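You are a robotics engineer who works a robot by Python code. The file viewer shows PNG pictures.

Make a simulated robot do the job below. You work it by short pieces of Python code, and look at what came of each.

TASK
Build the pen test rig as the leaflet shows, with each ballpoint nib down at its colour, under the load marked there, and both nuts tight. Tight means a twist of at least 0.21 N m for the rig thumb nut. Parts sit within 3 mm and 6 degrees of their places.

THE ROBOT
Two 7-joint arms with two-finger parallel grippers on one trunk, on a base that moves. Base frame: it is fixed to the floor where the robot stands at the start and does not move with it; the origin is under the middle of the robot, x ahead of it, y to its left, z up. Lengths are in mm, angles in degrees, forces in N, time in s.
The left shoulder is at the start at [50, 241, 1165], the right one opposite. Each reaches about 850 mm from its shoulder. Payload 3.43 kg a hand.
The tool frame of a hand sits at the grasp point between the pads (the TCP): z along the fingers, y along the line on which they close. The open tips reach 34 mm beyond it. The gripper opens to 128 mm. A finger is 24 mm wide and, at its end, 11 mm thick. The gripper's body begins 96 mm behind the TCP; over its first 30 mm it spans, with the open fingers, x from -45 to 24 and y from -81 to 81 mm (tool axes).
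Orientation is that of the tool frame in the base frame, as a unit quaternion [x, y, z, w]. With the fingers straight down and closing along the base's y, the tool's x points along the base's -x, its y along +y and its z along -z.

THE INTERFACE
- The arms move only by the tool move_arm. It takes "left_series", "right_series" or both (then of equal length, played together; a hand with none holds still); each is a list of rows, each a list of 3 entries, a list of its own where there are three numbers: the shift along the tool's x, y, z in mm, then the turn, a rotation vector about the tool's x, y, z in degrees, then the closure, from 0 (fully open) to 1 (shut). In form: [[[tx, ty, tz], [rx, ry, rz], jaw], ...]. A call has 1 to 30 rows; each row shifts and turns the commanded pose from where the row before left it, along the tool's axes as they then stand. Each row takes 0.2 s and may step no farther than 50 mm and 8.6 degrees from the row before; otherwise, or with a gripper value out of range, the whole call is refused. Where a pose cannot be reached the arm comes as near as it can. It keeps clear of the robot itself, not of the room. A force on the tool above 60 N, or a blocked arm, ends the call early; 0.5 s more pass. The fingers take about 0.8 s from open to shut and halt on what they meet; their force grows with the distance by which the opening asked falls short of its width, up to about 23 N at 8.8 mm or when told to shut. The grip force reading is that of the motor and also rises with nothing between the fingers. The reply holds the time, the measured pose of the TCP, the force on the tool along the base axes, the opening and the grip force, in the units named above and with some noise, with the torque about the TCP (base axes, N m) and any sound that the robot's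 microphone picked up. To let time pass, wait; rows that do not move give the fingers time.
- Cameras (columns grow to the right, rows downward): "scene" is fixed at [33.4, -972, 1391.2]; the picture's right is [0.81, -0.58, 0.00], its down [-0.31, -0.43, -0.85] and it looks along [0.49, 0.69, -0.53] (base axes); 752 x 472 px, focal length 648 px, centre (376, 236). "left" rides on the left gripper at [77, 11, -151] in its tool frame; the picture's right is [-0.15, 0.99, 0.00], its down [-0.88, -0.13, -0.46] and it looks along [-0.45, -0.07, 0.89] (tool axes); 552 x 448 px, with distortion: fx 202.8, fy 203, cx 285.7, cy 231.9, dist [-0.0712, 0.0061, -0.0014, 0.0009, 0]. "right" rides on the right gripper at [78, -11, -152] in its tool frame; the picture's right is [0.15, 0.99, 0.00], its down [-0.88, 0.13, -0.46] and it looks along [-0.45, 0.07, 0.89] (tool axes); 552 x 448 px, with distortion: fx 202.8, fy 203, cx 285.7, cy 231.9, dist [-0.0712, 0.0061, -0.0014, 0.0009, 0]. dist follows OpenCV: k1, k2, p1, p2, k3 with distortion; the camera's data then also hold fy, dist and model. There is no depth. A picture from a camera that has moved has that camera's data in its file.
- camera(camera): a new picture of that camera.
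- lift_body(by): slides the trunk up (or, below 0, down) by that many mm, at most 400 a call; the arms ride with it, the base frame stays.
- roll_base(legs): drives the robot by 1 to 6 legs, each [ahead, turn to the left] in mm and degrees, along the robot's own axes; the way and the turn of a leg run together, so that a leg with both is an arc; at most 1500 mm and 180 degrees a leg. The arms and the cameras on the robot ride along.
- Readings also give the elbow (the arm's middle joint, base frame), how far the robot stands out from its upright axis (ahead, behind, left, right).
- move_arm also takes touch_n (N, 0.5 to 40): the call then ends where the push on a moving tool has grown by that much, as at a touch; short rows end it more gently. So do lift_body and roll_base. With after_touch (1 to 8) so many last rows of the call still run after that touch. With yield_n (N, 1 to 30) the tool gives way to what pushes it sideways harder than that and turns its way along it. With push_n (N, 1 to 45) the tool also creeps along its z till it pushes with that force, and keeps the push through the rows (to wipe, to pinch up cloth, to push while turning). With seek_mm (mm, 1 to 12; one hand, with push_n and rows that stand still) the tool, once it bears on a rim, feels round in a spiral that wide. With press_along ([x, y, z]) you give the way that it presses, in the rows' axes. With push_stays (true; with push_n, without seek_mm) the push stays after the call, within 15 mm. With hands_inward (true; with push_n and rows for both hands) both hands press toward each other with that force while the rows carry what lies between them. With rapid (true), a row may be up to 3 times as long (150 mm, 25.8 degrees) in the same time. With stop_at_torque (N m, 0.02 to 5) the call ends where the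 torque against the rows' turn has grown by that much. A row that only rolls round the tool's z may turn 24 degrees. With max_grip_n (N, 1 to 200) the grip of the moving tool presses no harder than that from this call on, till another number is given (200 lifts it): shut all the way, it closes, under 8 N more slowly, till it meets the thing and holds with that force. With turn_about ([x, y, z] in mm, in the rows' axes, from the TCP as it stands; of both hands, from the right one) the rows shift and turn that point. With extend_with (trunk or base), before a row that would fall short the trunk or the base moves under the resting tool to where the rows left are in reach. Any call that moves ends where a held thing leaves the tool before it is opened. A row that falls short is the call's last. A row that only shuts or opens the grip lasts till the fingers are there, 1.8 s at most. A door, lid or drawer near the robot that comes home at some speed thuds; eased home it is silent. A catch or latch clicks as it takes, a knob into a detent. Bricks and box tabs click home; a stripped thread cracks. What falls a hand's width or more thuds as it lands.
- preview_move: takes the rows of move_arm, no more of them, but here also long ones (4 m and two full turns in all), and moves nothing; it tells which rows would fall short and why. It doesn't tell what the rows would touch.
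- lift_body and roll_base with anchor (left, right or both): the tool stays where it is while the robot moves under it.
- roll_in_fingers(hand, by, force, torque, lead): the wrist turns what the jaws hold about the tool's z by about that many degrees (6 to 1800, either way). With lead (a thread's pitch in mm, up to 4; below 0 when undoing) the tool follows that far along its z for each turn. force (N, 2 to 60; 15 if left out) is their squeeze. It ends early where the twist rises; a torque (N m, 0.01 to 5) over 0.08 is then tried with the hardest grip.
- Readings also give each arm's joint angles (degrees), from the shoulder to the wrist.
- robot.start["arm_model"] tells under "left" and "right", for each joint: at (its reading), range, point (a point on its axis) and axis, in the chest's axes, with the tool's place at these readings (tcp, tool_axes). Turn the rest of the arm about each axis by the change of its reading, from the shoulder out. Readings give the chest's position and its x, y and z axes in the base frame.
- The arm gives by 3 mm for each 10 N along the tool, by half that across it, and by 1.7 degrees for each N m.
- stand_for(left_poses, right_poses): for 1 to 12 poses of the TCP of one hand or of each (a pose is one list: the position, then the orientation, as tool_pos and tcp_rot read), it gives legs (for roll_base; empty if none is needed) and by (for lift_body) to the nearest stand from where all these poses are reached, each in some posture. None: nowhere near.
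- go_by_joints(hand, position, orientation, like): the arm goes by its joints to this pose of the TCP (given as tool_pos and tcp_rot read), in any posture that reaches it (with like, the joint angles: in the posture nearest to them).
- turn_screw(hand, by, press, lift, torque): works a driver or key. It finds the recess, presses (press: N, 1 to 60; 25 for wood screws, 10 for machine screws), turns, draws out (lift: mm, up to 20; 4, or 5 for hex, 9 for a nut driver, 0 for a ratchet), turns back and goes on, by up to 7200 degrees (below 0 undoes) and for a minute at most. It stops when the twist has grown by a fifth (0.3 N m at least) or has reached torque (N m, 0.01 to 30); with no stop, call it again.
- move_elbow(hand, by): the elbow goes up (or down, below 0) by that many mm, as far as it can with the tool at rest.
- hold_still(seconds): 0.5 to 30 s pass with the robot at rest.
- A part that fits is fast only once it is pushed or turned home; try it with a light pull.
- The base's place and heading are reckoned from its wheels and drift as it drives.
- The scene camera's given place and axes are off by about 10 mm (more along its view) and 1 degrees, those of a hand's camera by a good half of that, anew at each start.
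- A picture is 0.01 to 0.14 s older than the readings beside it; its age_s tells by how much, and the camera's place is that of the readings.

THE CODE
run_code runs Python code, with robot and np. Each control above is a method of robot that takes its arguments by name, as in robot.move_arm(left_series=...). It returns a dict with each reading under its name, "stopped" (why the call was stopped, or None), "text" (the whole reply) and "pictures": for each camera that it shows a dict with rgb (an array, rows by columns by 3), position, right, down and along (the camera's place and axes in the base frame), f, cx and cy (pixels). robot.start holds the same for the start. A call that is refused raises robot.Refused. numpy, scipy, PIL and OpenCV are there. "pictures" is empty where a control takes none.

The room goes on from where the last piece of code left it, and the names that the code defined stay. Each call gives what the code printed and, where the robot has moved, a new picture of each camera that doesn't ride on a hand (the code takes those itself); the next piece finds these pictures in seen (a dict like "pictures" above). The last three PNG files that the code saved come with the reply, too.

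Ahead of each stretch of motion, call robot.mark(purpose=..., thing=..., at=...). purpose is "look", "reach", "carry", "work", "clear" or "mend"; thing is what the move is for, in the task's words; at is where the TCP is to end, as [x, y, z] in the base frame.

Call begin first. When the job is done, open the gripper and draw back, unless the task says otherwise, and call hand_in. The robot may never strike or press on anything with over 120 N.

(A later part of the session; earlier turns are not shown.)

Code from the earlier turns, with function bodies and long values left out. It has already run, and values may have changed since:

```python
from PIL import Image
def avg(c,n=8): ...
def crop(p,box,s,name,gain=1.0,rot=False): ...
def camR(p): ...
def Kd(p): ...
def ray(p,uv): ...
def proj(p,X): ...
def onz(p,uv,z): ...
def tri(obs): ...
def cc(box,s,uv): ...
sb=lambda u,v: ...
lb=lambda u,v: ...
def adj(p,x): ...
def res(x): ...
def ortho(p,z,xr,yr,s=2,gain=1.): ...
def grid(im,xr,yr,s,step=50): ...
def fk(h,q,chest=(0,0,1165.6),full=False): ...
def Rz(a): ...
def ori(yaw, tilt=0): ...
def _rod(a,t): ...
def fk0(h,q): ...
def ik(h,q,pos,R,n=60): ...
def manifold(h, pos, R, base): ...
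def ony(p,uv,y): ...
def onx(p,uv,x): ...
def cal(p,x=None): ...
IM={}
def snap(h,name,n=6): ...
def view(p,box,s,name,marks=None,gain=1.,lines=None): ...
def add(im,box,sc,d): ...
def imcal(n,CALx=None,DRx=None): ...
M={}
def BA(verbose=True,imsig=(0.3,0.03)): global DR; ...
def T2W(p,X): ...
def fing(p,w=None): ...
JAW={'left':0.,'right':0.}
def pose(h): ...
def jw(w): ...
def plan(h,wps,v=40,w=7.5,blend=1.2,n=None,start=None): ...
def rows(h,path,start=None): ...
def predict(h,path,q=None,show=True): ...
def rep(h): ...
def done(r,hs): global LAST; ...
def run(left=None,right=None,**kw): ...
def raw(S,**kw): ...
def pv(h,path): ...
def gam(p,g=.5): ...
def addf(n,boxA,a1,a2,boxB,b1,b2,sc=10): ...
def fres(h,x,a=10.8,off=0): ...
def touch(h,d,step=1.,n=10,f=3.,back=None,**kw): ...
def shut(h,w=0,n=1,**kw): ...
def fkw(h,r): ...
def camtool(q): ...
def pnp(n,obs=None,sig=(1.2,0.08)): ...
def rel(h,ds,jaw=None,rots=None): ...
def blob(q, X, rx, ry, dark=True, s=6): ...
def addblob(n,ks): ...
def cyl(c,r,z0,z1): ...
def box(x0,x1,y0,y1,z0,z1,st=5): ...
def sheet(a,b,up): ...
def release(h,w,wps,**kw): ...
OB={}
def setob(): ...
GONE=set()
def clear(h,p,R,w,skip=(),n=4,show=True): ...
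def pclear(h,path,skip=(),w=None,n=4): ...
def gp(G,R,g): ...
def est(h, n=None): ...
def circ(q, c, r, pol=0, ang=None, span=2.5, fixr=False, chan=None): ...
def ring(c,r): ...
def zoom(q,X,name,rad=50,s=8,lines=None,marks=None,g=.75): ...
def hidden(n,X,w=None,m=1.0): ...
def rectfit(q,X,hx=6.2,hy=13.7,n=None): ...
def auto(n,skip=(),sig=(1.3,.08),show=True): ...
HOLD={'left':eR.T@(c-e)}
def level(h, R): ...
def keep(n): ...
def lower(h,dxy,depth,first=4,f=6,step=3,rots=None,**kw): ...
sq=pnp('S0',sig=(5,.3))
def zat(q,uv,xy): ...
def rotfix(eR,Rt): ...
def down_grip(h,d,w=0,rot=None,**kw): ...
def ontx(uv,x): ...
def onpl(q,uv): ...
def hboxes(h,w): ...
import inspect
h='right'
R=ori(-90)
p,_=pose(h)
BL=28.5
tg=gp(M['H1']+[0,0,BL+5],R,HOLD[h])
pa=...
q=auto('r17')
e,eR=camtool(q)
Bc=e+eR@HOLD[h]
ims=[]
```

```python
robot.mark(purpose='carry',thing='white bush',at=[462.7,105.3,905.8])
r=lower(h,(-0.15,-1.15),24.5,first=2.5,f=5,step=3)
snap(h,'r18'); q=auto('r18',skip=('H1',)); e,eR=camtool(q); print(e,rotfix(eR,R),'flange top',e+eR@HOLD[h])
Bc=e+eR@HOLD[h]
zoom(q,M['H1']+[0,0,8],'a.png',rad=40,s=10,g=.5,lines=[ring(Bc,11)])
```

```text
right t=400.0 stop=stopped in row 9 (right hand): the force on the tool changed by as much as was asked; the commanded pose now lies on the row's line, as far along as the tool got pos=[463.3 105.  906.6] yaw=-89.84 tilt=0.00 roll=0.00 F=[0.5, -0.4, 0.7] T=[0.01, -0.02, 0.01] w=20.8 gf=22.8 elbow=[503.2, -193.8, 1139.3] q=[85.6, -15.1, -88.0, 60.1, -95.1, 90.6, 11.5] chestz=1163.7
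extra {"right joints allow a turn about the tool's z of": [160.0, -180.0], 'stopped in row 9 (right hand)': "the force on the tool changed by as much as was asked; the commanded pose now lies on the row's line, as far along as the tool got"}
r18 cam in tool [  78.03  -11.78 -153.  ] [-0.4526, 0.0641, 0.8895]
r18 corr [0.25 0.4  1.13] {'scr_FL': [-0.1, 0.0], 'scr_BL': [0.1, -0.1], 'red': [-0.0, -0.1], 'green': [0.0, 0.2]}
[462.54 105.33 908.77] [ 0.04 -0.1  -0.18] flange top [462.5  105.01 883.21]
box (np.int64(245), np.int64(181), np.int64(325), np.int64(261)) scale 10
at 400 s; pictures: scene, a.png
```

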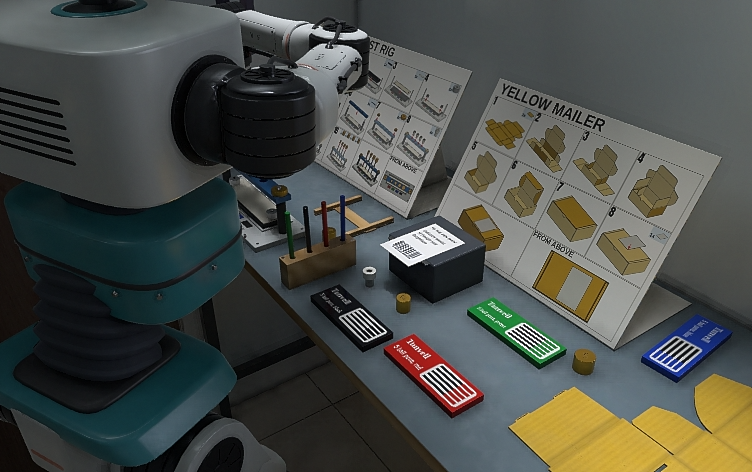

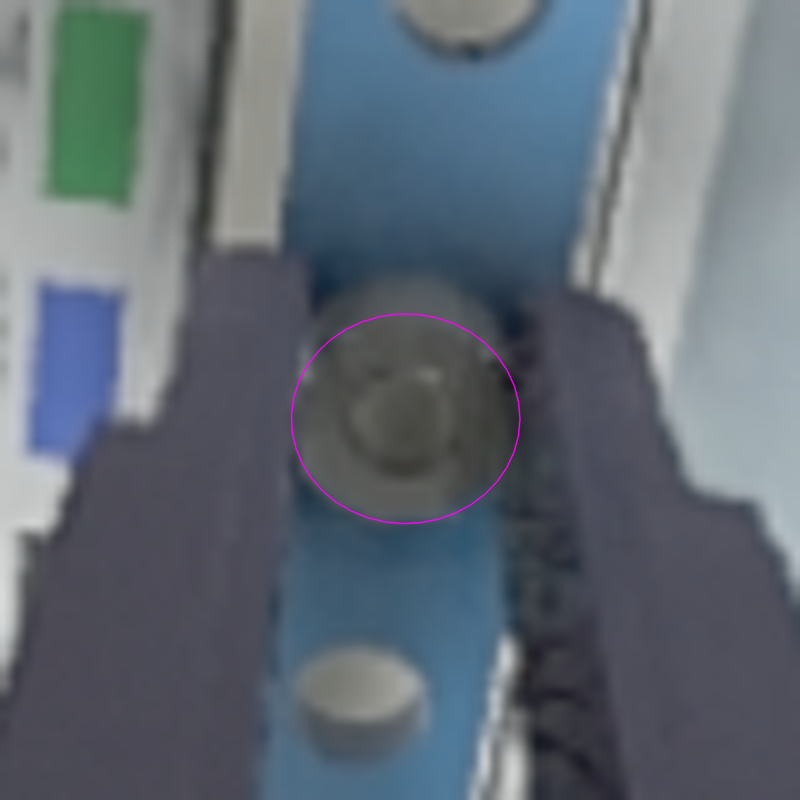

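```python
robot.mark(purpose='work',thing='white bush',at=[462.7,105.3,905.8])
r=raw({h:[[[0,0,0],[0,0,0],1.0]]*3},push_n=6)
print(est(h))
R=ori(-90); g=np.array([0,0,25.6])
G=gp(M['bushC'],R,g); print(G); clear(h,G,R,36,skip=('bushC',)); 
p,_=pose(h)
JAW_=JAW[h]; JAW[h]=jw(36)
pa=plan(h,[(p+[0,0,35],R,36,25),(p+[40,-40,70],R,36),(G+[-20,40,130],R,36,45),(G+[0,0,70],R,36,35),(G+[0,0,35],R,36,20)]); JAW[h]=JAW_
predict(h,pa); pclear(h,pa,skip=('bar',)); print(len(pa)); print(OB.keys())
```

```text
right t=400.8 stop=None pos=[463.2 105.  906.5] yaw=-89.84 tilt=0.00 roll=0.00 F=[-0.3, 0.2, 6.9] T=[-0.01, -0.03, 0.0] w=20.8 gf=23.4 elbow=[503.2, -193.8, 1139.3] q=[85.6, -15.1, -88.0, 60.1, -95.2, 90.6, 11.5] chestz=1163.9
extra {"right joints allow a turn about the tool's z of": [160.0, -180.0]}
(array([462.77, 105.1 , 907.07]), array([[-0.,  1.,  0.],
       [ 1.,  0.,  0.],
       [ 0.,  0., -1.]]))
[ 664.55 -199.48  833.79]
clear [('leaflet2', (18.3, 'tip1')), ('table', (20.1, 'tip-1')), ('label', (23.0, 'fing1')), ('leaflet', (61.3, 'body'))]
right elbow end [ 584. -489. 1121.] ymax -193.0 zmin 1121.0 q end [ 79.  44. -86.  96. -98.  87. -12.] margin [ 79.   8.  60.  47.  66.  17. 160.]
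path clear [('label', (23.5, 'tip1', 13)), ('bushC', (27.5, 'tip1', 14)), ('leaflet2', (35.6, 'tip1', 14)), ('table', (55.1, 'tip-1', 14))]
15
dict_keys(['wall', 'leaflet', 'leaflet2', 'table', 'wL', 'wB', 'wC', 'wD', 'bushA', 'bushC', 'bushD', 'base', 'platen', 'pins', 'rack', 'holder', 'label', 'pen_red', 'pen_green', 'pen_blue', 'pen_black', 'colR', 'colL', 'spR', 'spL', 'bar', 'nutLp', 'nutRp', 'postLp', 'postRp'])
at 401 s; pictures: scene
```

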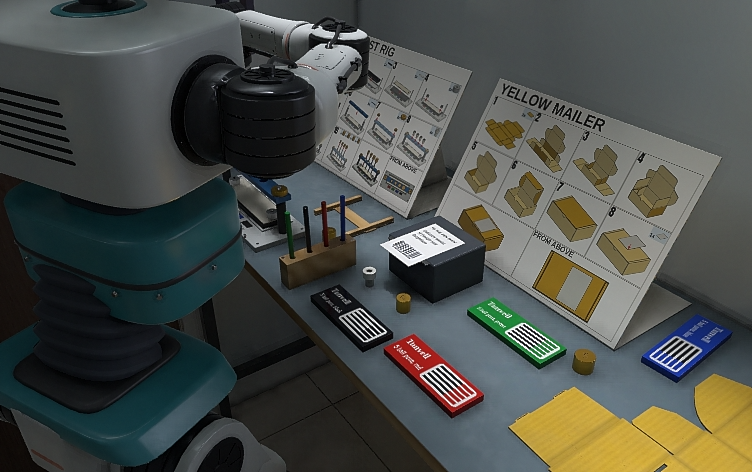

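```python
GONE.add('H1')
robot.mark(purpose='reach',thing='white bush',at=G.tolist())
p,_=pose(h)
release(h,34,[(p+[0,0,35],R,34,25),(p+[40,-40,70],R,36),(G+[-20,40,130],R,36,45),(G+[0,0,70],R,36,35),(G+[0,0,35],R,36,20)])
snap(h,'r19'); q=auto('r19',skip=('bushC',)); e,eR=camtool(q); print(e,rotfix(eR,R),est(h,'r19')[0])
c,rr=circ(q,M['bushC'],11,1)
zoom(q,M['bushC'],'a.png',rad=40,s=10,g=.7,lines=[ring(c,11)])
Image.fromarray(gam(q,.75)['rgb'].astype(np.uint8)).save('b.png')
```

```text
right elbow end [ 584. -489. 1121.] ymax -193.0 zmin 1121.0 q end [ 79.  44. -86.  96. -98.  87. -12.] margin [ 79.   8.  60.  47.  66.  17. 160.]
right t=404.8 stop=None pos=[ 662.9 -199.8  867.8] yaw=-90.32 tilt=-0.00 roll=0.16 F=[-0.3, -0.8, -0.1] T=[0.05, 0.0, 0.01] w=35.5 gf=0.0 elbow=[584.6, -490.6, 1117.2] q=[78.9, 44.2, -85.8, 96.4, -98.4, 87.3, -11.0] chestz=1163.8
extra {"right joints allow a turn about the tool's z of": [180.0, -160.0]}
r19 cam in tool [  77.23  -12.81 -151.94] [-0.451, 0.0656, 0.8901]
r19 corr [1.67 0.9  0.62] {'bushA': [0.0, -0.1], 'scr_FR': [-0.1, -0.1], 'scr_BR': [0.1, -0.1], 'wC': [0.0, 0.3]}
[ 662.68 -199.44  868.23] [-0.08  0.08  0.23] [ 662.25 -200.07  867.51]
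circle [ 664.66 -200.17  808.19] d=21.96 inl 42 / 72
box (np.int64(247), np.int64(170), np.int64(327), np.int64(250)) scale 10
at 405 s; pictures: scene, a.png, b.png
```

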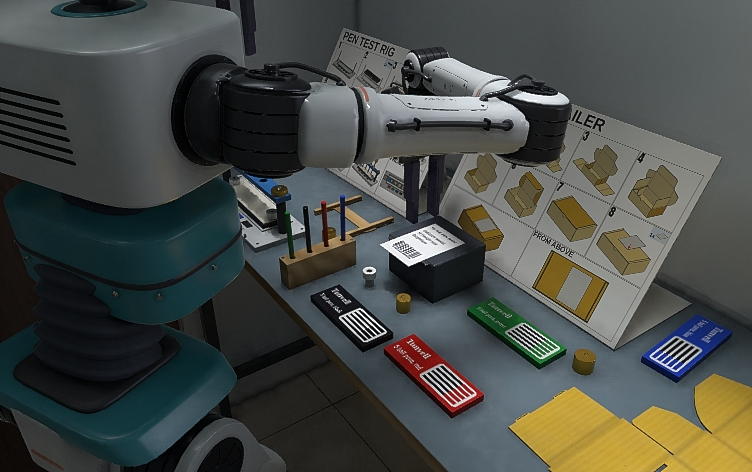

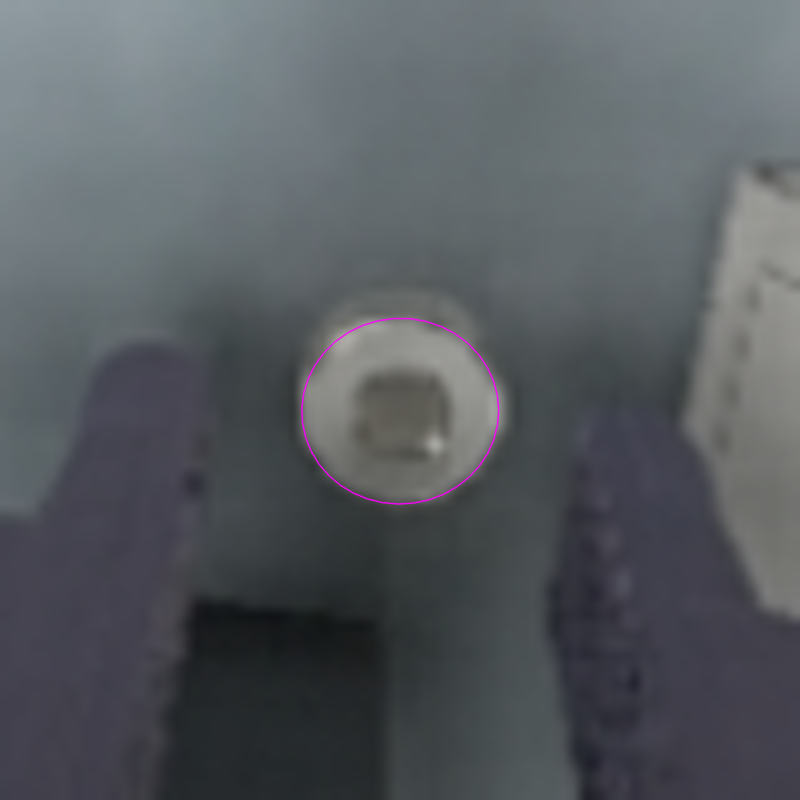

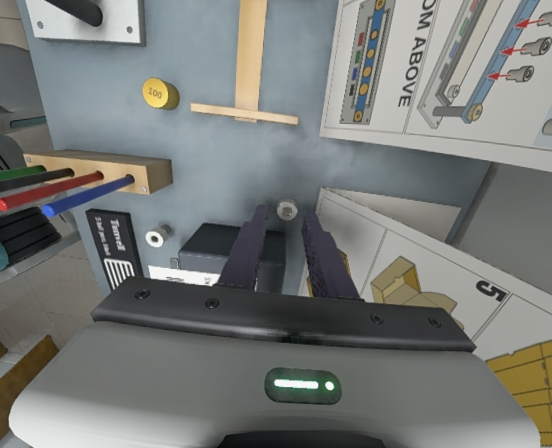

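```python
cC=np.array([664.65,-199.9,808.2])
d=gp(cC,R,[0,0,25.6])-e; print(d)
down_grip(h,d,rot=rotfix(eR,R))
snap(h,'r20'); q=auto('r20',skip=('bushC',)); e,eR=camtool(q); print(e,rotfix(eR,R),eR.T@(cC-e))
def bushpic(n,name='a.png',h='right',g=.5):
    qq=imcal(n); e_,R_=camtool(qq); B_=e_+R_@HOLD[h]; u=proj(qq,B_-[0,0,8])[0].round().astype(int); b=(u[0]-24,u[1]-24,u[0]+24,u[1]+24)
    Image.fromarray(np.hstack([view(gam(qq,g),b,14,None,lines=[ring(B_,11),ring(B_-[0,0,10.4],11),ring(B_-[0,0,BL],7.15)]),view(gam(qq,g),b,14,None)])).save(name)
bushpic('r20')
```

```text
[  1.97  -0.46 -34.43]
right t=406.6 stop=None pos=[ 665.3 -200.3  832.9] yaw=-89.84 tilt=0.00 roll=0.00 F=[-0.1, -0.7, 0.1] T=[0.01, -0.02, -0.01] w=20.7 gf=23.5 elbow=[582.3, -484.6, 1105.0] q=[75.6, 43.4, -87.2, 94.3, -101.1, 83.6, -12.3] chestz=1163.8
extra {"right joints allow a turn about the tool's z of": [190.0, -160.0]}
r20 cam in tool [  77.63  -12.18 -153.2 ] [-0.4511, 0.0681, 0.8899]
r20 corr [ 0.12  0.73 -0.01] {'wC': [0.0, -0.0]}
[ 664.66 -199.78  834.04] [-0.06  0.15 -0.19] [-0.14 -0.08 25.84]
at 407 s; pictures: scene, a.png
```

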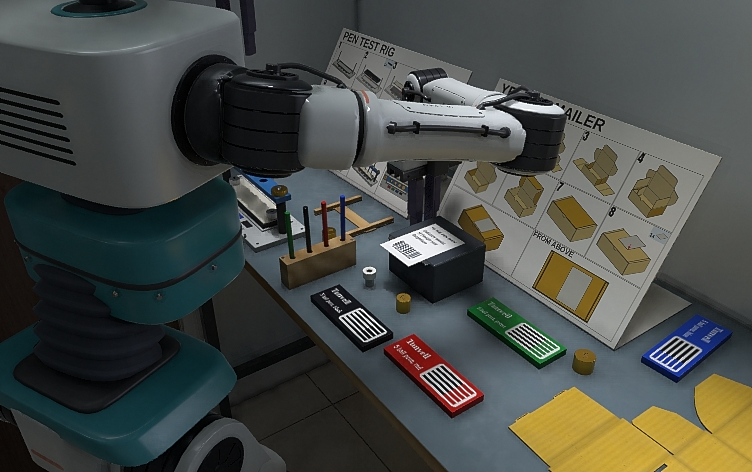

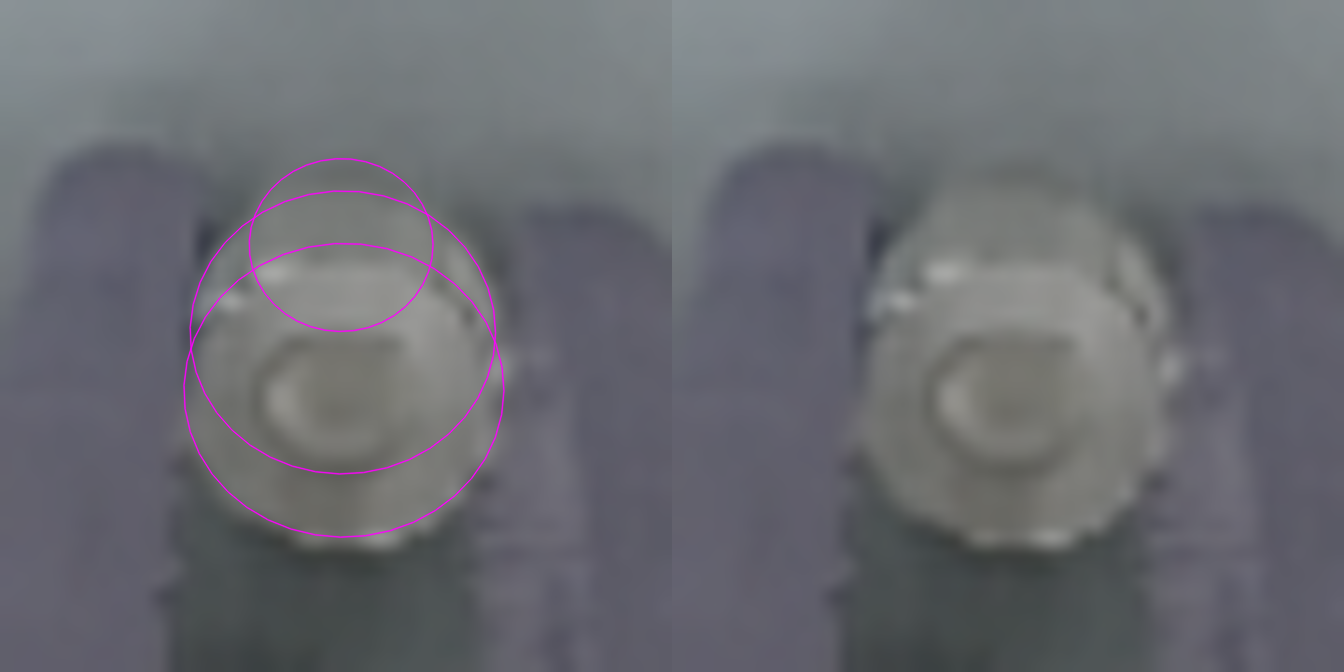

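```python
def holdfit(n,z=25.4,h='right',r=11,ang=[(215,325)],pol=1):
    qq=imcal(n); e_,R_=camtool(qq); B_=e_+R_@np.array([-.5,0,z])
    c,_=circ(qq,B_,r,pol,ang=ang,span=2,fixr=True); return R_.T@(c-e_)
print(holdfit('r16',25.56),holdfit('r20'))
HOLD[h]=np.array([-1.05,0.0,25.3]); GONE.add('bushC'); setob()
p,_=pose(h)
tg=gp(M['H2']+[0,0,BL+5],R,HOLD[h])
pa=plan(h,[(p+[-2,3,45],R,None,28),(p+[-40,60,120],R,None,45),(tg+[25,-25,32],R,None,45),(tg+[0,0,14],R,None,22),(tg,R,None,10)])
predict(h,pa); pclear(h,pa,w=21); print(len(pa))
robot.mark(purpose='carry',thing='white bush',at=(tg-[0,0,23]).tolist())
run(right=pa)
snap(h,'r21'); q=auto('r21'); e,eR=camtool(q); print(e,rotfix(eR,R),'target',tg,est(h,'r21')[0])
Bc=e+eR@HOLD[h]; print(Bc)
c0,r0=circ(q,M['H0'],7.5,1,span=1.5); c3,r3=circ(q,M['H3'],7.5,0,span=1.5)
c1,r1=circ(q,M['H1']+[0,0,10.6],11,1,span=1.5)
zoom(q,M['H2']+[0,0,15],'a.png',rad=55,s=8,g=.55,lines=[ring(Bc,11),ring(M['H2'],7.55),ring(M['H1']+[0,0,10.6],11),ring(M['H3'],7.55)])
```

```text
circle [447.4  -89.62 808.84] d=22.00 inl 24 / 28
circle [ 664.93 -201.59  808.66] d=22.00 inl 28 / 28
[-0.24 -0.24 25.56] [-1.08  0.32 25.4 ]
right elbow end [ 533. -226. 1147.] ymax -226.0 zmin 1110.0 q end [ 87.  -7. -86.  74. -95.  94.  17.] margin [ 81.  16.  60.  47.  64.  18. 155.]
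path clear [('label', (23.4, 'tip-1', 0)), ('bar', (24.9, 'tip-1', 13)), ('leaflet2', (29.5, 'tip1', 0)), ('table', (29.9, 'tip1', 0))]
14
right t=409.7 stop=None pos=[462.5  66.6 928.5] yaw=-90.32 tilt=0.00 roll=0.00 F=[0.2, 0.0, -0.5] T=[-0.02, 0.02, 0.03] w=20.7 gf=23.5 elbow=[538.9, -227.4, 1146.6] q=[87.3, -6.9, -86.3, 74.2, -93.8, 93.2, 17.8] chestz=1162.0
extra {"right joints allow a turn about the tool's z of": [150.0, -190.0]}
r21 cam in tool [  77.13  -11.74 -153.3 ] [-0.4508, 0.0666, 0.8901]
r21 corr [0.23 0.6  0.22] {'H0': [-0.2, -0.3], 'red': [-0.1, -0.0], 'green': [0.2, 0.2], 'blue': [0.3, 0.2]}
[462.3   66.48 929.97] [-0.05  0.11  0.31] target [462.84  66.05 928.9 ] [462.55  66.14 928.76]
[462.34  65.46 904.66]
circle [461.94 144.51 870.1 ] d=13.81 inl 46 / 72
circle [462.85  24.22 870.1 ] d=15.58 inl 48 / 72
circle [462.42 104.12 880.7 ] d=22.26 inl 68 / 72
box (np.int64(230), np.int64(161), np.int64(340), np.int64(271)) scale 8
at 410 s; pictures: scene, a.png
```

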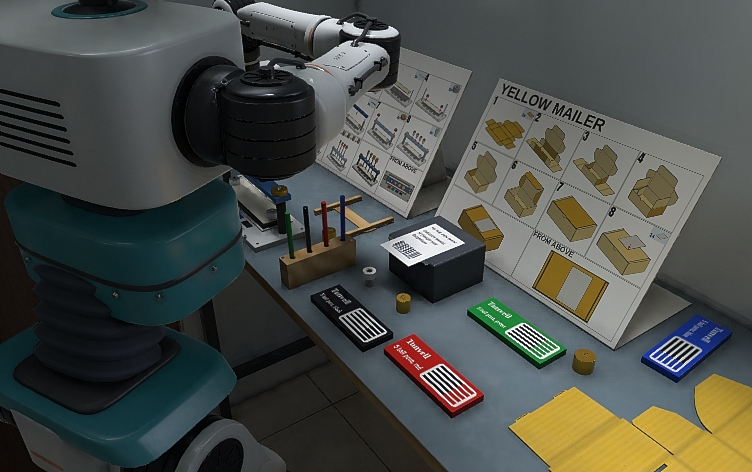

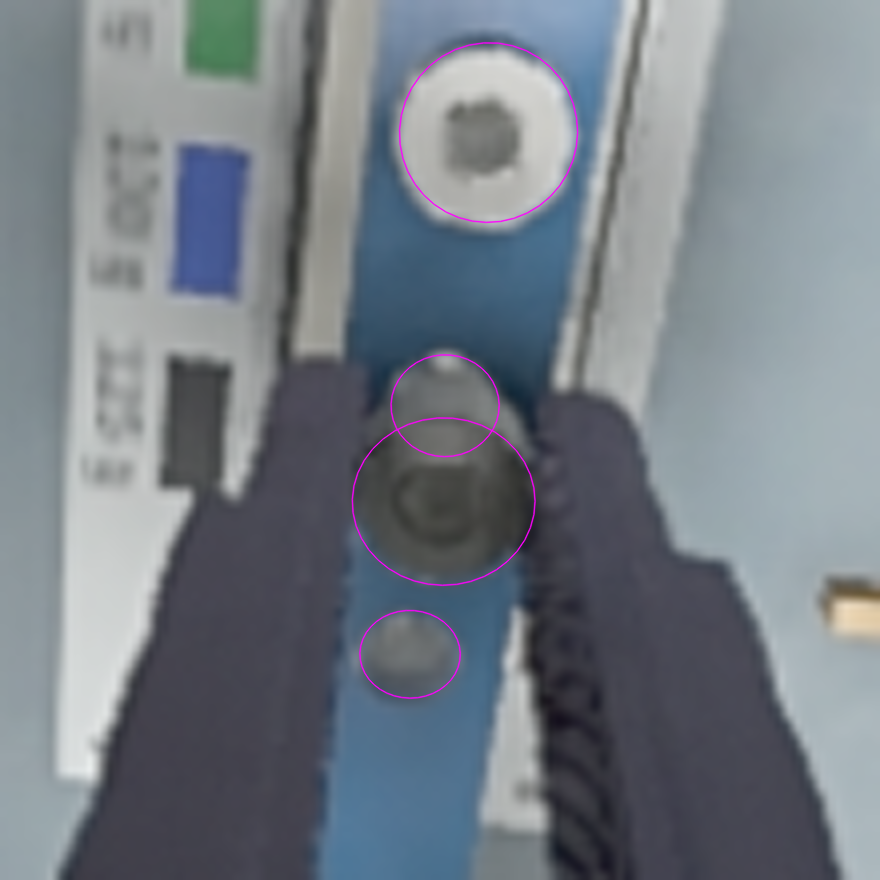

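```python
r=lower(h,(0.1,-1.1),25,first=2.5,f=5,step=3,rots=[rotfix(eR,R)])
print(est(h)[0])
```

```text
right t=412.2 stop=stopped in row 9 (right hand): the force on the tool changed by as much as was asked; the commanded pose now lies on the row's line, as far along as the tool got pos=[463.2  64.8 905.6] yaw=-89.92 tilt=0.08 roll=0.08 F=[0.3, 0.0, 0.0] T=[0.0, -0.04, -0.05] w=20.7 gf=22.9 elbow=[530.4, -226.4, 1135.0] q=[85.3, -6.7, -88.0, 74.2, -95.2, 91.2, 17.2] chestz=1162.0
extra {"right joints allow a turn about the tool's z of": [150.0, -190.0], 'stopped in row 9 (right hand)': "the force on the tool changed by as much as was asked; the commanded pose now lies on the row's line, as far along as the tool got"}
[463.26  65.03 905.82]
at 412 s; pictures: scene
```

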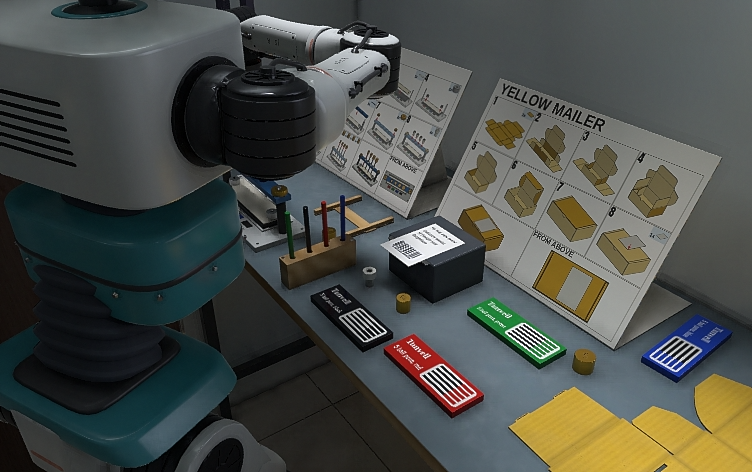

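```python
GONE.add('H2')
for yaw in range(-130,31,10):
    R_=ori(yaw); G=gp(M['bushA'],R_,[0,0,25.6]); o=clear(h,G,R_,34,skip=('bushA','table'),n=3,show=False); o2=clear(h,G+[0,0,35],R_,34,skip=('bushA','table'),n=2,show=False); print(yaw,o,o2)
q19=auto('r19',skip=('bushC',))
print(OB['label'].min(0),OB['label'].max(0))
view(gam(q19,.8),(100,200,240,320),7,'a.png',lines=[np.array([[525,-265,842],[600,-265,842]]),np.array([[525,-265,842],[525,-330,842]])])
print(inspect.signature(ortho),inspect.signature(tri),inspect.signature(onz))
```

```text
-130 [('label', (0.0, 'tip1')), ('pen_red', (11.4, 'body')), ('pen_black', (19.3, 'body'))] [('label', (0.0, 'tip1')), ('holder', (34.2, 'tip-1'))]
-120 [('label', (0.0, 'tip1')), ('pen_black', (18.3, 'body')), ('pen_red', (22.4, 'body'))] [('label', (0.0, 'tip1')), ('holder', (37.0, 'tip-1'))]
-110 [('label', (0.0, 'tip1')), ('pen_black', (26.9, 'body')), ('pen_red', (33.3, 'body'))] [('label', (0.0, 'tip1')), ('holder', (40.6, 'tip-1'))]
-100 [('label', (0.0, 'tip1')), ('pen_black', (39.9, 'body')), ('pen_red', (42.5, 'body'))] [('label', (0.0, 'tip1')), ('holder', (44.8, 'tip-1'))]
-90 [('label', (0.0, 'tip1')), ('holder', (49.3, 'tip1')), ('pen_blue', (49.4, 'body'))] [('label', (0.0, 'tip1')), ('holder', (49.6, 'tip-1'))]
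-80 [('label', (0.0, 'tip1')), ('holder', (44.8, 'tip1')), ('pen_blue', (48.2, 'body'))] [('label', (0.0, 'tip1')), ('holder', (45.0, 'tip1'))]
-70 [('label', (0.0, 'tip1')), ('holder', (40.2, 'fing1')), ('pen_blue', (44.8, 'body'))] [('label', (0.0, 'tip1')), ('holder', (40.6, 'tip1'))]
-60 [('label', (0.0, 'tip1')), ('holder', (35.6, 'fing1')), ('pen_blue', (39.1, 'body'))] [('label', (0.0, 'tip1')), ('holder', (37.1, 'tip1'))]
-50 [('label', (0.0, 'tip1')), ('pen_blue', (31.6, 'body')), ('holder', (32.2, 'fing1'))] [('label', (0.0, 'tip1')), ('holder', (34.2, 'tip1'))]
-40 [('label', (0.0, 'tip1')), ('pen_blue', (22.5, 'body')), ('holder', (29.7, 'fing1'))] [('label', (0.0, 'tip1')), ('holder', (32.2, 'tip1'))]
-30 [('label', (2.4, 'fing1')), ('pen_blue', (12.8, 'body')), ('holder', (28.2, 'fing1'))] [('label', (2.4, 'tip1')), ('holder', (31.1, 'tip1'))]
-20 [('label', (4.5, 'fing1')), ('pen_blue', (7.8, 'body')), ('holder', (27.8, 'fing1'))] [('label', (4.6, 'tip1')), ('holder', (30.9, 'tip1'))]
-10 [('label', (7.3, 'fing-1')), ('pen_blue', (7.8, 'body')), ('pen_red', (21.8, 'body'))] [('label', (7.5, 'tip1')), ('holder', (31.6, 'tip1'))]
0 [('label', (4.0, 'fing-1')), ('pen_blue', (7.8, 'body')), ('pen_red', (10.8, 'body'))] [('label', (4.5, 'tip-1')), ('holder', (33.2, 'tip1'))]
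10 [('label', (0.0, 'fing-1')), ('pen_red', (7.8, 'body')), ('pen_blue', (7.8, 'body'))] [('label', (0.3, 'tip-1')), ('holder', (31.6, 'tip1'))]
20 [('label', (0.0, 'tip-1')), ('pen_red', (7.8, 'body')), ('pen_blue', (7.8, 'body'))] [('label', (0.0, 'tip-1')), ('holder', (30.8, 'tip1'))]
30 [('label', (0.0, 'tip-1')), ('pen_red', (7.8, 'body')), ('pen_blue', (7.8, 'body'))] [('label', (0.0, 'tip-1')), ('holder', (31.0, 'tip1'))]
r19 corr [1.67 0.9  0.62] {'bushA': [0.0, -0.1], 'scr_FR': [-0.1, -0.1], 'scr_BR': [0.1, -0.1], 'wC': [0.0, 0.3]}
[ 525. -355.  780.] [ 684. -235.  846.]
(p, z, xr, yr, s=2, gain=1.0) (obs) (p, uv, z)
at 412 s; pictures: a.png
```

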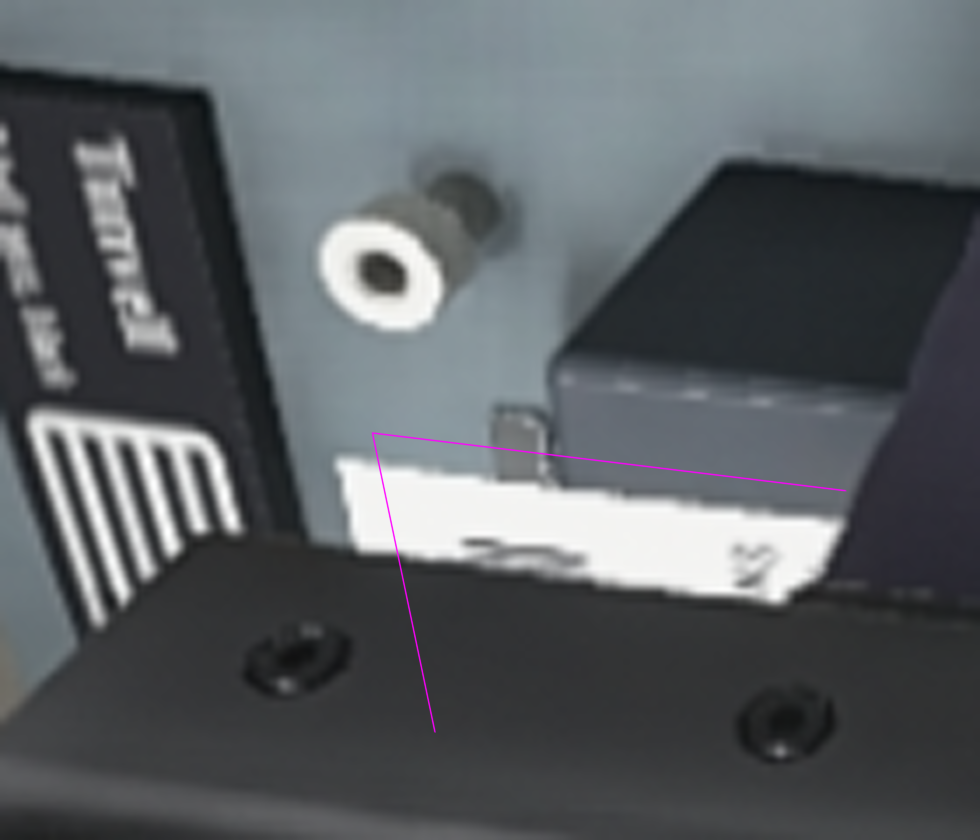

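```python
S=avg('scene',4); sq2=dict(sq); sq2['rgb']=S['rgb']
view(gam(sq2,.8),(350,210,490,320),7,'a.png',marks={'a':M['bushA'],'w':M['wB']})
print([k for k in IM])
```

```text
['La', 'Ra', 'L0', 'R0', 'S0', 'l1', 'l2', 'l3', 'l4', 'l5', 'l6', 'l7', 'l8', 'l9', 'S1', 'l10', 'l11', 'r1', 'r2', 'r3', 'r4', 'r5', 'l12', 'r6', 'r7', 'l13', 'l14', 'l15', 'l16', 'l17', 'l18', 'l19', 'l20', 'l21', 'l22', 'l23', 'l24', 'l25', 'l26', 'l27', 'l28', 'l29', 'l30', 'l31', 'l32', 'l33', 'l34', 'l35', 'l36', 'l37', 'l38', 'l39', 'l40', 'l41', 'l42', 'l43', 'l44', 'l45', 'r8', 'r9', 'r10', 'r11', 'r12', 'r13', 'r14', 'r15', 'r16', 'r17', 'r18', 'r19', 'r20', 'r21']
at 412 s; pictures: a.png
```

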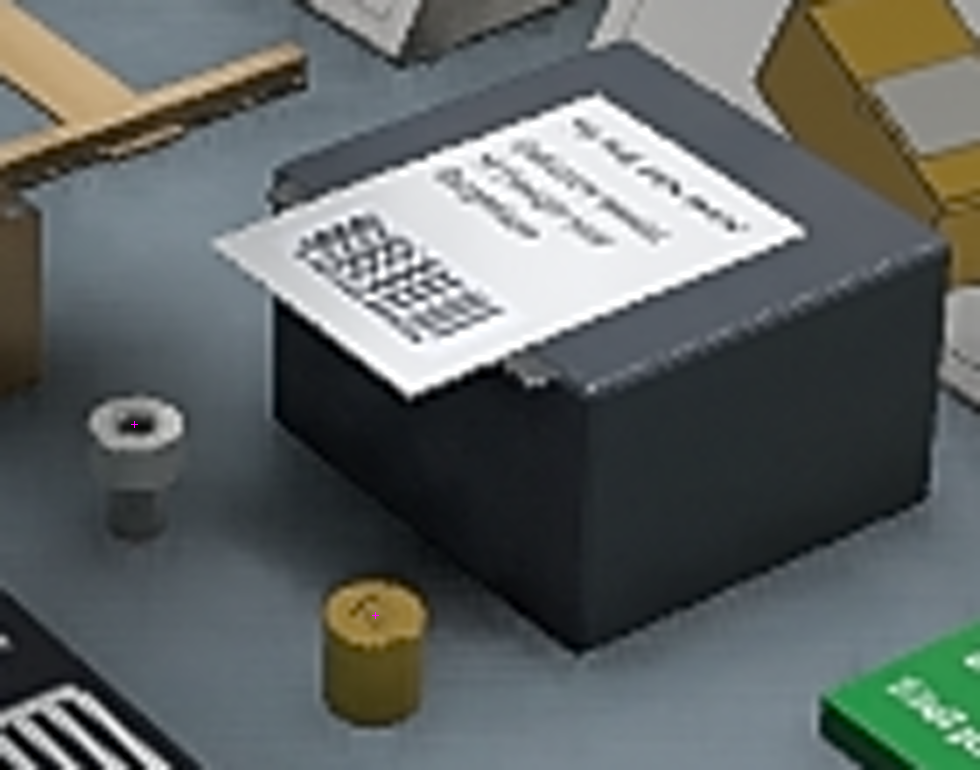

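```python
f=lambda b,s,x,y:np.array([b[0]+(x+.5)/s-.5,b[1]+(y+.5)/s-.5])
uS=f((350,210),7,212,243); u19=f((100,200),7,335,458)
X=tri([(sq2,uS),(q19,u19)]); print(X)
Xc=X[0] if isinstance(X,tuple) else X
for a in [(408,398),(805,233),(597,95)]: print(onz(sq2,f((350,210),7,*a),Xc[2]))
print(onz(q19,f((100,200),7,835,520),Xc[2]), onz(q19,f((100,200),7,495,408),Xc[2]-2))
for a in [(275,418),(580,655),(930,497)]: print(onz(sq2,f((350,210),7,*a),779.7))
print(onz(q19,f((100,200),7,725,162),779.7))
```

```text
(array([ 526.96, -261.7 ,  853.57]), [[-0.3, -0.0], [0.5, 0.3]])
[ 525.98 -338.59  853.57]
[ 641.62 -336.54  853.57]
[ 642.27 -259.95  853.57]
[ 601.65 -261.54  853.57] [ 551.29 -250.1   851.57]
[ 561.26 -240.22  779.7 ]
[ 562.55 -357.42  779.7 ]
[ 669.84 -356.64  779.7 ]
[ 560.32 -241.34  779.7 ]
at 412 s; pictures: none, as the robot has not moved
```

```python
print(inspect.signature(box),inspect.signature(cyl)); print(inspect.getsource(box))
OB['label']=np.vstack([box((560,672),(-358,-240),(780,853)),box((526,642),(-339,-260.5),(851,855)),box((550,561),(-350,-250),(849,853))]) if len(inspect.signature(box).parameters)>=3 else None
for yaw in range(-60,11,10):
    R_=ori(yaw); G=gp(M['bushA'],R_,[0,0,25.6]); o=clear(h,G,R_,34,skip=('bushA','table'),n=3,show=False); o2=clear(h,G,R_,21,skip=('bushA','table'),n=2,show=False); print(yaw,o,o2)
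```

```text
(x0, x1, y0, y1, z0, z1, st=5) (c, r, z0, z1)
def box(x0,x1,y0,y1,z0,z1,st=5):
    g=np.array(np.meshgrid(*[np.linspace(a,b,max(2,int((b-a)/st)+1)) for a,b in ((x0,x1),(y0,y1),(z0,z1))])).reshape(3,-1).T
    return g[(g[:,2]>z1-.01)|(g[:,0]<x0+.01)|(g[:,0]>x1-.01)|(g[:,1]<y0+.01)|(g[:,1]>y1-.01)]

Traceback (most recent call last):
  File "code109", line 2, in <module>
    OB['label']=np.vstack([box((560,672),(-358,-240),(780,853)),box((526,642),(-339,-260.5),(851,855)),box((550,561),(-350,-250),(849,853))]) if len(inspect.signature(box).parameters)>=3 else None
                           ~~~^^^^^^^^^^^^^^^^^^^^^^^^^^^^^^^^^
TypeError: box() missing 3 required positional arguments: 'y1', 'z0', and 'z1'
at 412 s; pictures: none, as the robot has not moved
```

```python
OB['label']=np.vstack([box(560,672,-358,-240,780,853),box(526,642,-339,-260.5,851,855,3),box(550,561,-350,-250,849,853)])
for yaw in range(-60,11,10):
    R_=ori(yaw); G=gp(M['bushA'],R_,[0,0,25.6]); o=clear(h,G,R_,34,skip=('bushA','table'),n=3,show=False); o2=clear(h,G,R_,21,skip=('bushA','table'),n=2,show=False); print(yaw,o,o2)
RA=ori(-35); G=gp(M['bushA'],RA,[0,0,25.6]); p,_=pose(h)
JAW_=JAW[h]; JAW[h]=jw(34)
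wps=[(p+[0,0,35],R,34,25),(p+[8,-50,80],ori(-82),34,45),(G+[-5,25,150],ori(-42),34,45),(G+[0,0,90],RA,34,35),(G+[0,0,35],RA,34,20)]
pa=plan(h,wps); JAW[h]=JAW_
predict(h,pa); pclear(h,pa,skip=('bar',)); print(len(pa))
```

```text
-60 [('label', (0.9, 'fing1')), ('holder', (35.6, 'fing1')), ('pen_blue', (39.1, 'body'))] [('label', (0.0, 'fing1')), ('holder', (38.6, 'fing1'))]
-50 [('label', (4.5, 'fing1')), ('pen_blue', (31.6, 'body')), ('holder', (32.2, 'fing1'))] [('label', (1.2, 'fing1')), ('pen_blue', (31.6, 'body'))]
-40 [('label', (8.2, 'fing1')), ('pen_blue', (22.5, 'body')), ('holder', (29.7, 'fing1'))] [('label', (3.4, 'fing1')), ('pen_blue', (22.5, 'body'))]
-30 [('label', (11.7, 'fing1')), ('pen_blue', (12.8, 'body')), ('holder', (28.2, 'fing1'))] [('label', (6.2, 'fing1')), ('pen_blue', (12.8, 'body'))]
-20 [('pen_blue', (7.8, 'body')), ('label', (11.6, 'fing-1')), ('holder', (27.8, 'fing1'))] [('pen_blue', (7.8, 'body')), ('label', (9.0, 'fing1'))]
-10 [('pen_blue', (7.8, 'body')), ('label', (8.2, 'fing-1')), ('pen_red', (21.8, 'body'))] [('label', (7.0, 'fing-1')), ('pen_blue', (7.8, 'body'))]
0 [('label', (5.0, 'fing-1')), ('pen_blue', (7.8, 'body')), ('pen_red', (10.8, 'body'))] [('label', (5.0, 'fing-1')), ('pen_blue', (7.8, 'body'))]
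10 [('label', (0.0, 'fing-1')), ('pen_red', (7.8, 'body')), ('pen_blue', (7.8, 'body'))] [('label', (0.5, 'fing-1')), ('pen_red', (7.8, 'body'))]
right elbow end [ 557. -554. 1108.] ymax -227.0 zmin 1108.0 q end [  73.   56.  -84.  133. -103.   90.  -42.] margin [ 78.  16.  60.   9.  61.  14. 130.]
path clear [('label', (10.3, 'tip1', 13)), ('bushA', (27.3, 'tip-1', 14)), ('holder', (31.5, 'tip1', 14)), ('pen_blue', (33.4, 'tip1', 9))]
15
at 412 s; pictures: none, as the robot has not moved
```

```python
RA=ori(-27); G=gp(M['bushA'],RA,[0,0,25.6]); p,_=pose(h)
wps=[(p+[0,0,35],R,34,25),(p+[8,-50,80],ori(-80),34,45),(G+[-5,25,150],ori(-35),34,45),(G+[0,0,90],RA,34,35),(G+[0,0,35],RA,34,20)]
robot.mark(purpose='reach',thing='white bush',at=G.tolist())
release(h,34,wps)
snap(h,'r22'); q=auto('r22',skip=('bushA',)); e,eR=camtool(q); print(e,rotfix(eR,RA),est(h,'r22')[0])
c,rr=circ(q,M['bushA'],11,1)
zoom(q,M['bushA'],'a.png',rad=40,s=10,g=.7,lines=[ring(c,11)])
Image.fromarray(gam(q,.75)['rgb'].astype(np.uint8)).save('b.png')
```

```text
right elbow end [ 557. -554. 1107.] ymax -227.0 zmin 1107.0 q end [  73.   56.  -84.  133. -103.   90.  -50.] margin [ 78.  16.  60.   9.  61.  14. 122.]
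right t=416.0 stop=None pos=[ 507.7 -257.4  869.4] yaw=-26.96 tilt=-0.17 roll=-0.28 F=[-0.2, 0.5, 1.1] T=[-0.02, -0.01, 0.02] w=34.1 gf=0.0 elbow=[558.3, -554.8, 1104.8] q=[71.3, 56.3, -82.7, 133.5, -103.0, 91.1, -49.9] chestz=1162.0
extra {"right joints allow a turn about the tool's z of": [220.0, -120.0]}
r22 cam in tool [  77.44  -10.84 -153.22] [-0.4516, 0.0689, 0.8894]
r22 corr [-0.97  0.37 -0.6 ] {'scr_FR': [0.3, -0.3], 'scr_BR': [0.0, 0.1], 'black': [-0.3, 0.1]}
[ 507.49 -256.74  870.04] [ 0.08 -0.23 -0.17] [ 507.98 -257.32  869.6 ]
circle [ 508.99 -257.45  808.23] d=21.80 inl 62 / 72
box (np.int64(245), np.int64(170), np.int64(325), np.int64(250)) scale 10
at 416 s; pictures: scene, a.png, b.png
```

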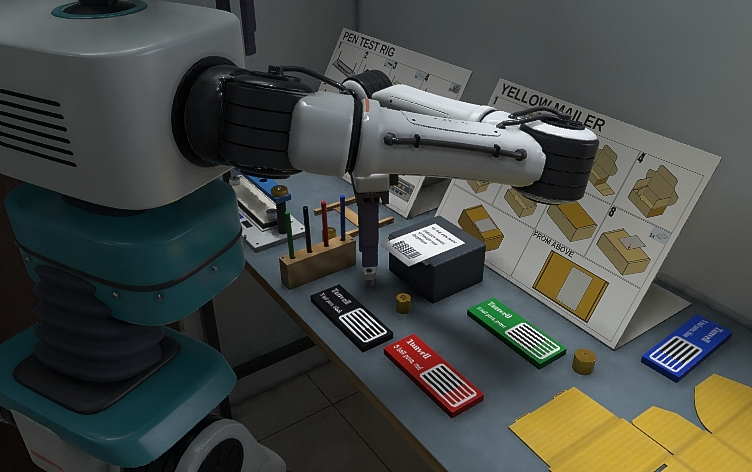

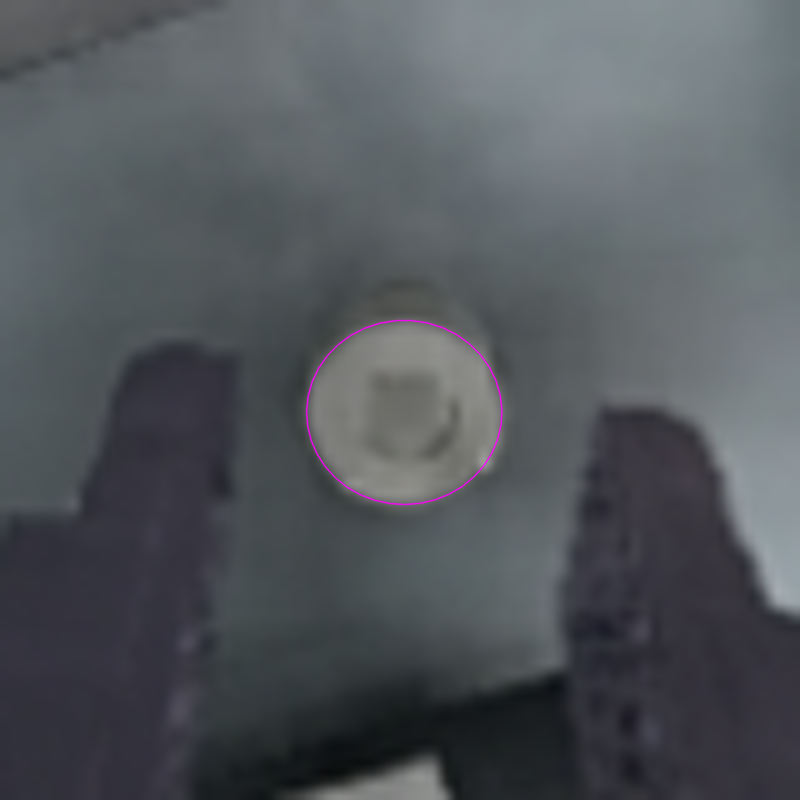

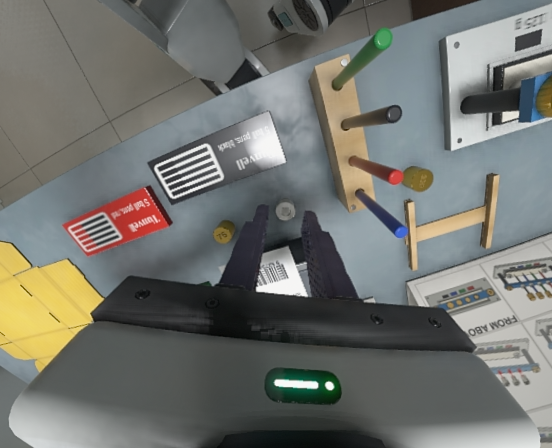

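```python
cA=c.copy()
d=gp(cA,RA,[0,0,25.6])-e; d[2]+=0.3; print(d)
down_grip(h,d,rot=rotfix(eR,RA))
snap(h,'r23'); q=auto('r23',skip=('bushA',)); e,eR=camtool(q); print(e,rotfix(eR,RA),eR.T@(cA-e))
print(holdfit('r23',25.6,ang=[(275,390)]))
HOLD[h]=np.array([0,0,25.6]); bushpic('r23')
Image.fromarray(gam(q,.75)['rgb'].astype(np.uint8)).save('b.png')
```

```text
[  1.51  -0.71 -35.91]
right t=417.8 stop=None pos=[ 508.4 -258.3  834.5] yaw=-27.07 tilt=-0.17 roll=0.20 F=[0.5, 0.3, 0.3] T=[-0.01, 0.0, -0.01] w=20.6 gf=23.0 elbow=[552.1, -559.6, 1091.3] q=[67.0, 56.5, -85.6, 131.7, -109.5, 87.0, -51.3] chestz=1162.0
extra {"right joints allow a turn about the tool's z of": [230.0, -120.0]}
r23 cam in tool [  76.45  -12.04 -153.22] [-0.4514, 0.0705, 0.8896]
r23 corr [ 0.07  0.38 -0.94] {'scr_FR': [0.0, 0.1], 'scr_BR': [-0.0, -0.1]}
[ 509.66 -258.81  834.79] [-0.42  0.01 -0.17] [ 1.13  0.74 26.57]
circle [ 508.1  -258.96  810.13] d=22.00 inl 23 / 29
[ 1.36 -0.66 25.6 ]
at 418 s; pictures: scene, a.png, b.png
```

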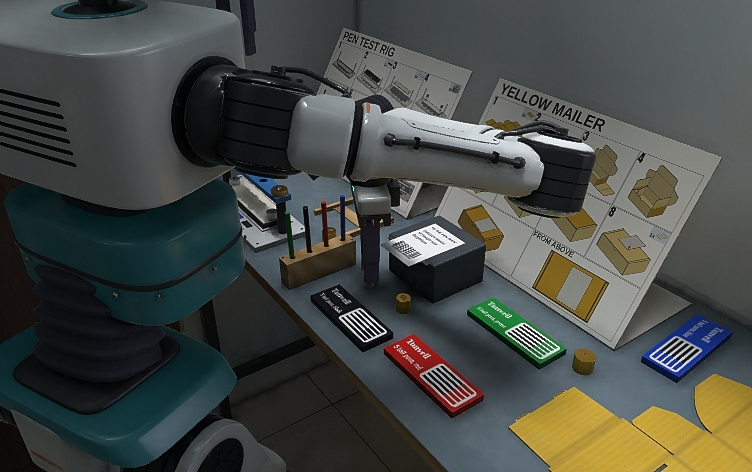

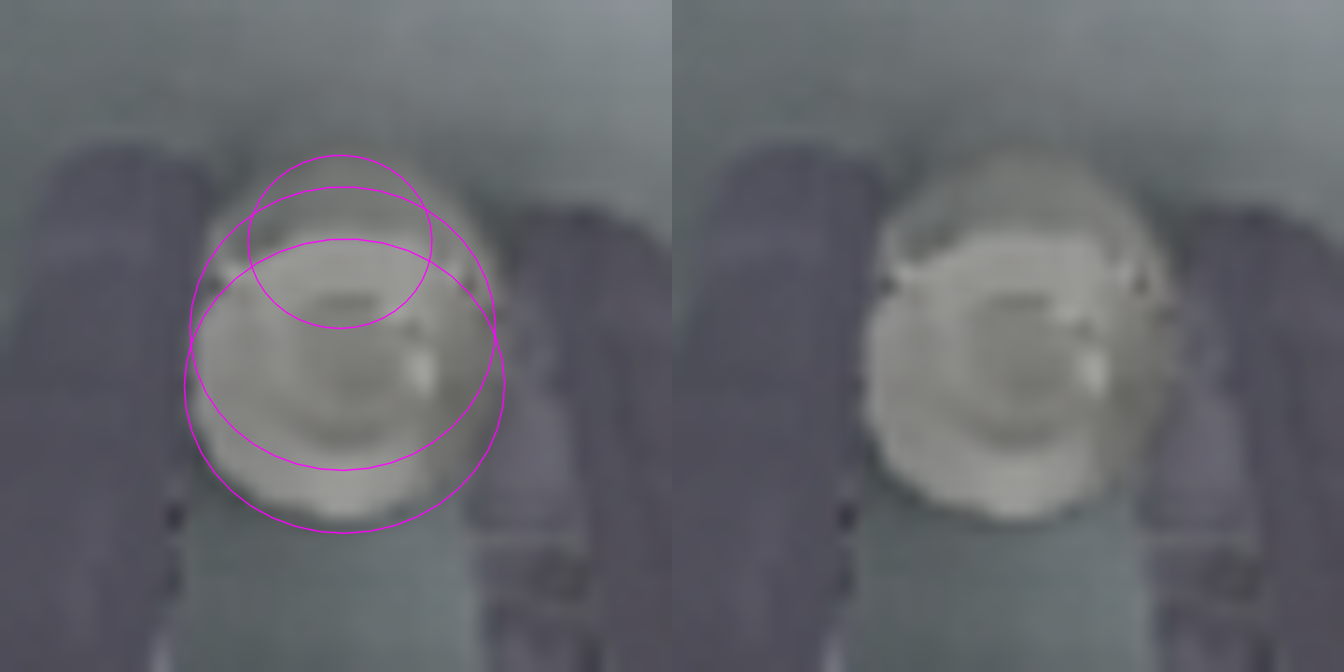

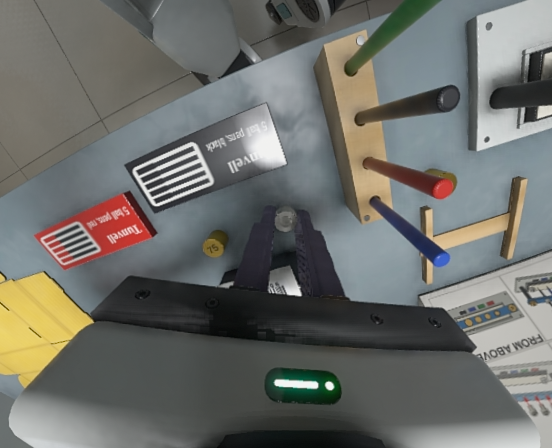

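```python
HOLD[h]=np.array([0.9,0.0,26.3]); GONE.add('bushA'); setob()
p,_=pose(h); R=ori(-85)
tg=gp(M['H3']+[0,0,BL+5],R,HOLD[h])
pa=plan(h,[(p+[-2,0,60],RA,None,30),(p+[-4,12,150],RA,None,45),(p+[-12,75,160],ori(-40),None,45),(tg+[0,-30,38],ori(-80),None,45),(tg+[0,0,14],R,None,22),(tg,R,None,10)])
predict(h,pa); pclear(h,pa,w=21); print(len(pa))
def heldclear(path,pt,r,skip=()):
    best={}
    for i,(p_,R_,j) in enumerate(path):
        for s_ in pt:
            X=p_+R_@s_
            for k,Pn in OB.items():
                if k in skip: continue
                d=np.linalg.norm(Pn-X,axis=1).min()-r
                if d<best.get(k,(1e9,))[0]: best[k]=(round(float(d),1),i)
    print('held clear',sorted(best.items(),key=lambda t:t[1][0])[:4])
heldclear(pa,[HOLD[h]+[0,0,z] for z in (5,15,22)],10,skip=('table',))
robot.mark(purpose='carry',thing='white bush',at=(tg-[0,0,23]).tolist())
run(right=pa)
snap(h,'r24'); q=auto('r24'); e,eR=camtool(q); print(e,rotfix(eR,R),'target',tg,est(h,'r24')[0])
Bc=e+eR@HOLD[h]; print(Bc)
c1,r1=circ(q,M['H1']+[0,0,10.6],11,1,span=1.5); c2,r2=circ(q,M['H2']+[0,0,10.6],11,1,span=1.5)
zoom(q,M['H3']+[0,0,15],'a.png',rad=55,s=8,g=.55,lines=[ring(Bc,11),ring(M['H3'],7.55),ring(M['H2']+[0,0,10.6],11)])
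```

```text
right elbow end [ 556. -261. 1142.] ymax -261.0 zmin 1095.0 q end [ 86.   1. -85.  87. -94.  95.  17.] margin [ 81.  24.  62.   9.  57.  12. 121.]
path clear [('label', (6.2, 'fing1', 0)), ('pen_blue', (21.7, 'body', 0)), ('bar', (25.9, 'tip-1', 15)), ('table', (32.6, 'tip-1', 0))]
16
held clear [('bar', (1.6, 15)), ('label', (11.4, 1)), ('pen_blue', (25.4, 6)), ('pen_red', (27.1, 6))]
right t=421.4 stop=None pos=[463.3  26.  929.6] yaw=-84.97 tilt=0.01 roll=0.16 F=[-0.1, 0.0, -0.2] T=[0.04, 0.0, -0.03] w=20.6 gf=22.4 elbow=[554.7, -260.2, 1154.6] q=[88.9, 0.6, -88.3, 86.0, -91.5, 91.7, 16.9] chestz=1161.9
extra {"right joints allow a turn about the tool's z of": [150.0, -180.0]}
r24 cam in tool [  77.77  -12.   -151.84] [-0.4502, 0.0673, 0.8903]
r24 corr [ 1.13  0.72 -0.24] {'scr_FR': [0.1, 0.1], 'scr_BL': [-0.1, 0.4], 'H0': [-0.1, -0.7], 'red': [0.0, -0.3], 'green': [-0.0, 0.0], 'blue': [0.1, 0.2], 'black': [0.1, 0.0]}
[463.83  26.56 929.16] [-0.05  0.21 -0.21] target [463.04  24.1  929.9 ] [463.28  26.08 929.16]
[463.85  27.48 902.86]
circle [462.64 104.75 880.7 ] d=21.70 inl 72 / 72
circle [463.35  64.94 880.7 ] d=22.11 inl 66 / 72
box (np.int64(229), np.int64(161), np.int64(339), np.int64(271)) scale 8
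at 421 s; pictures: scene, a.png
```

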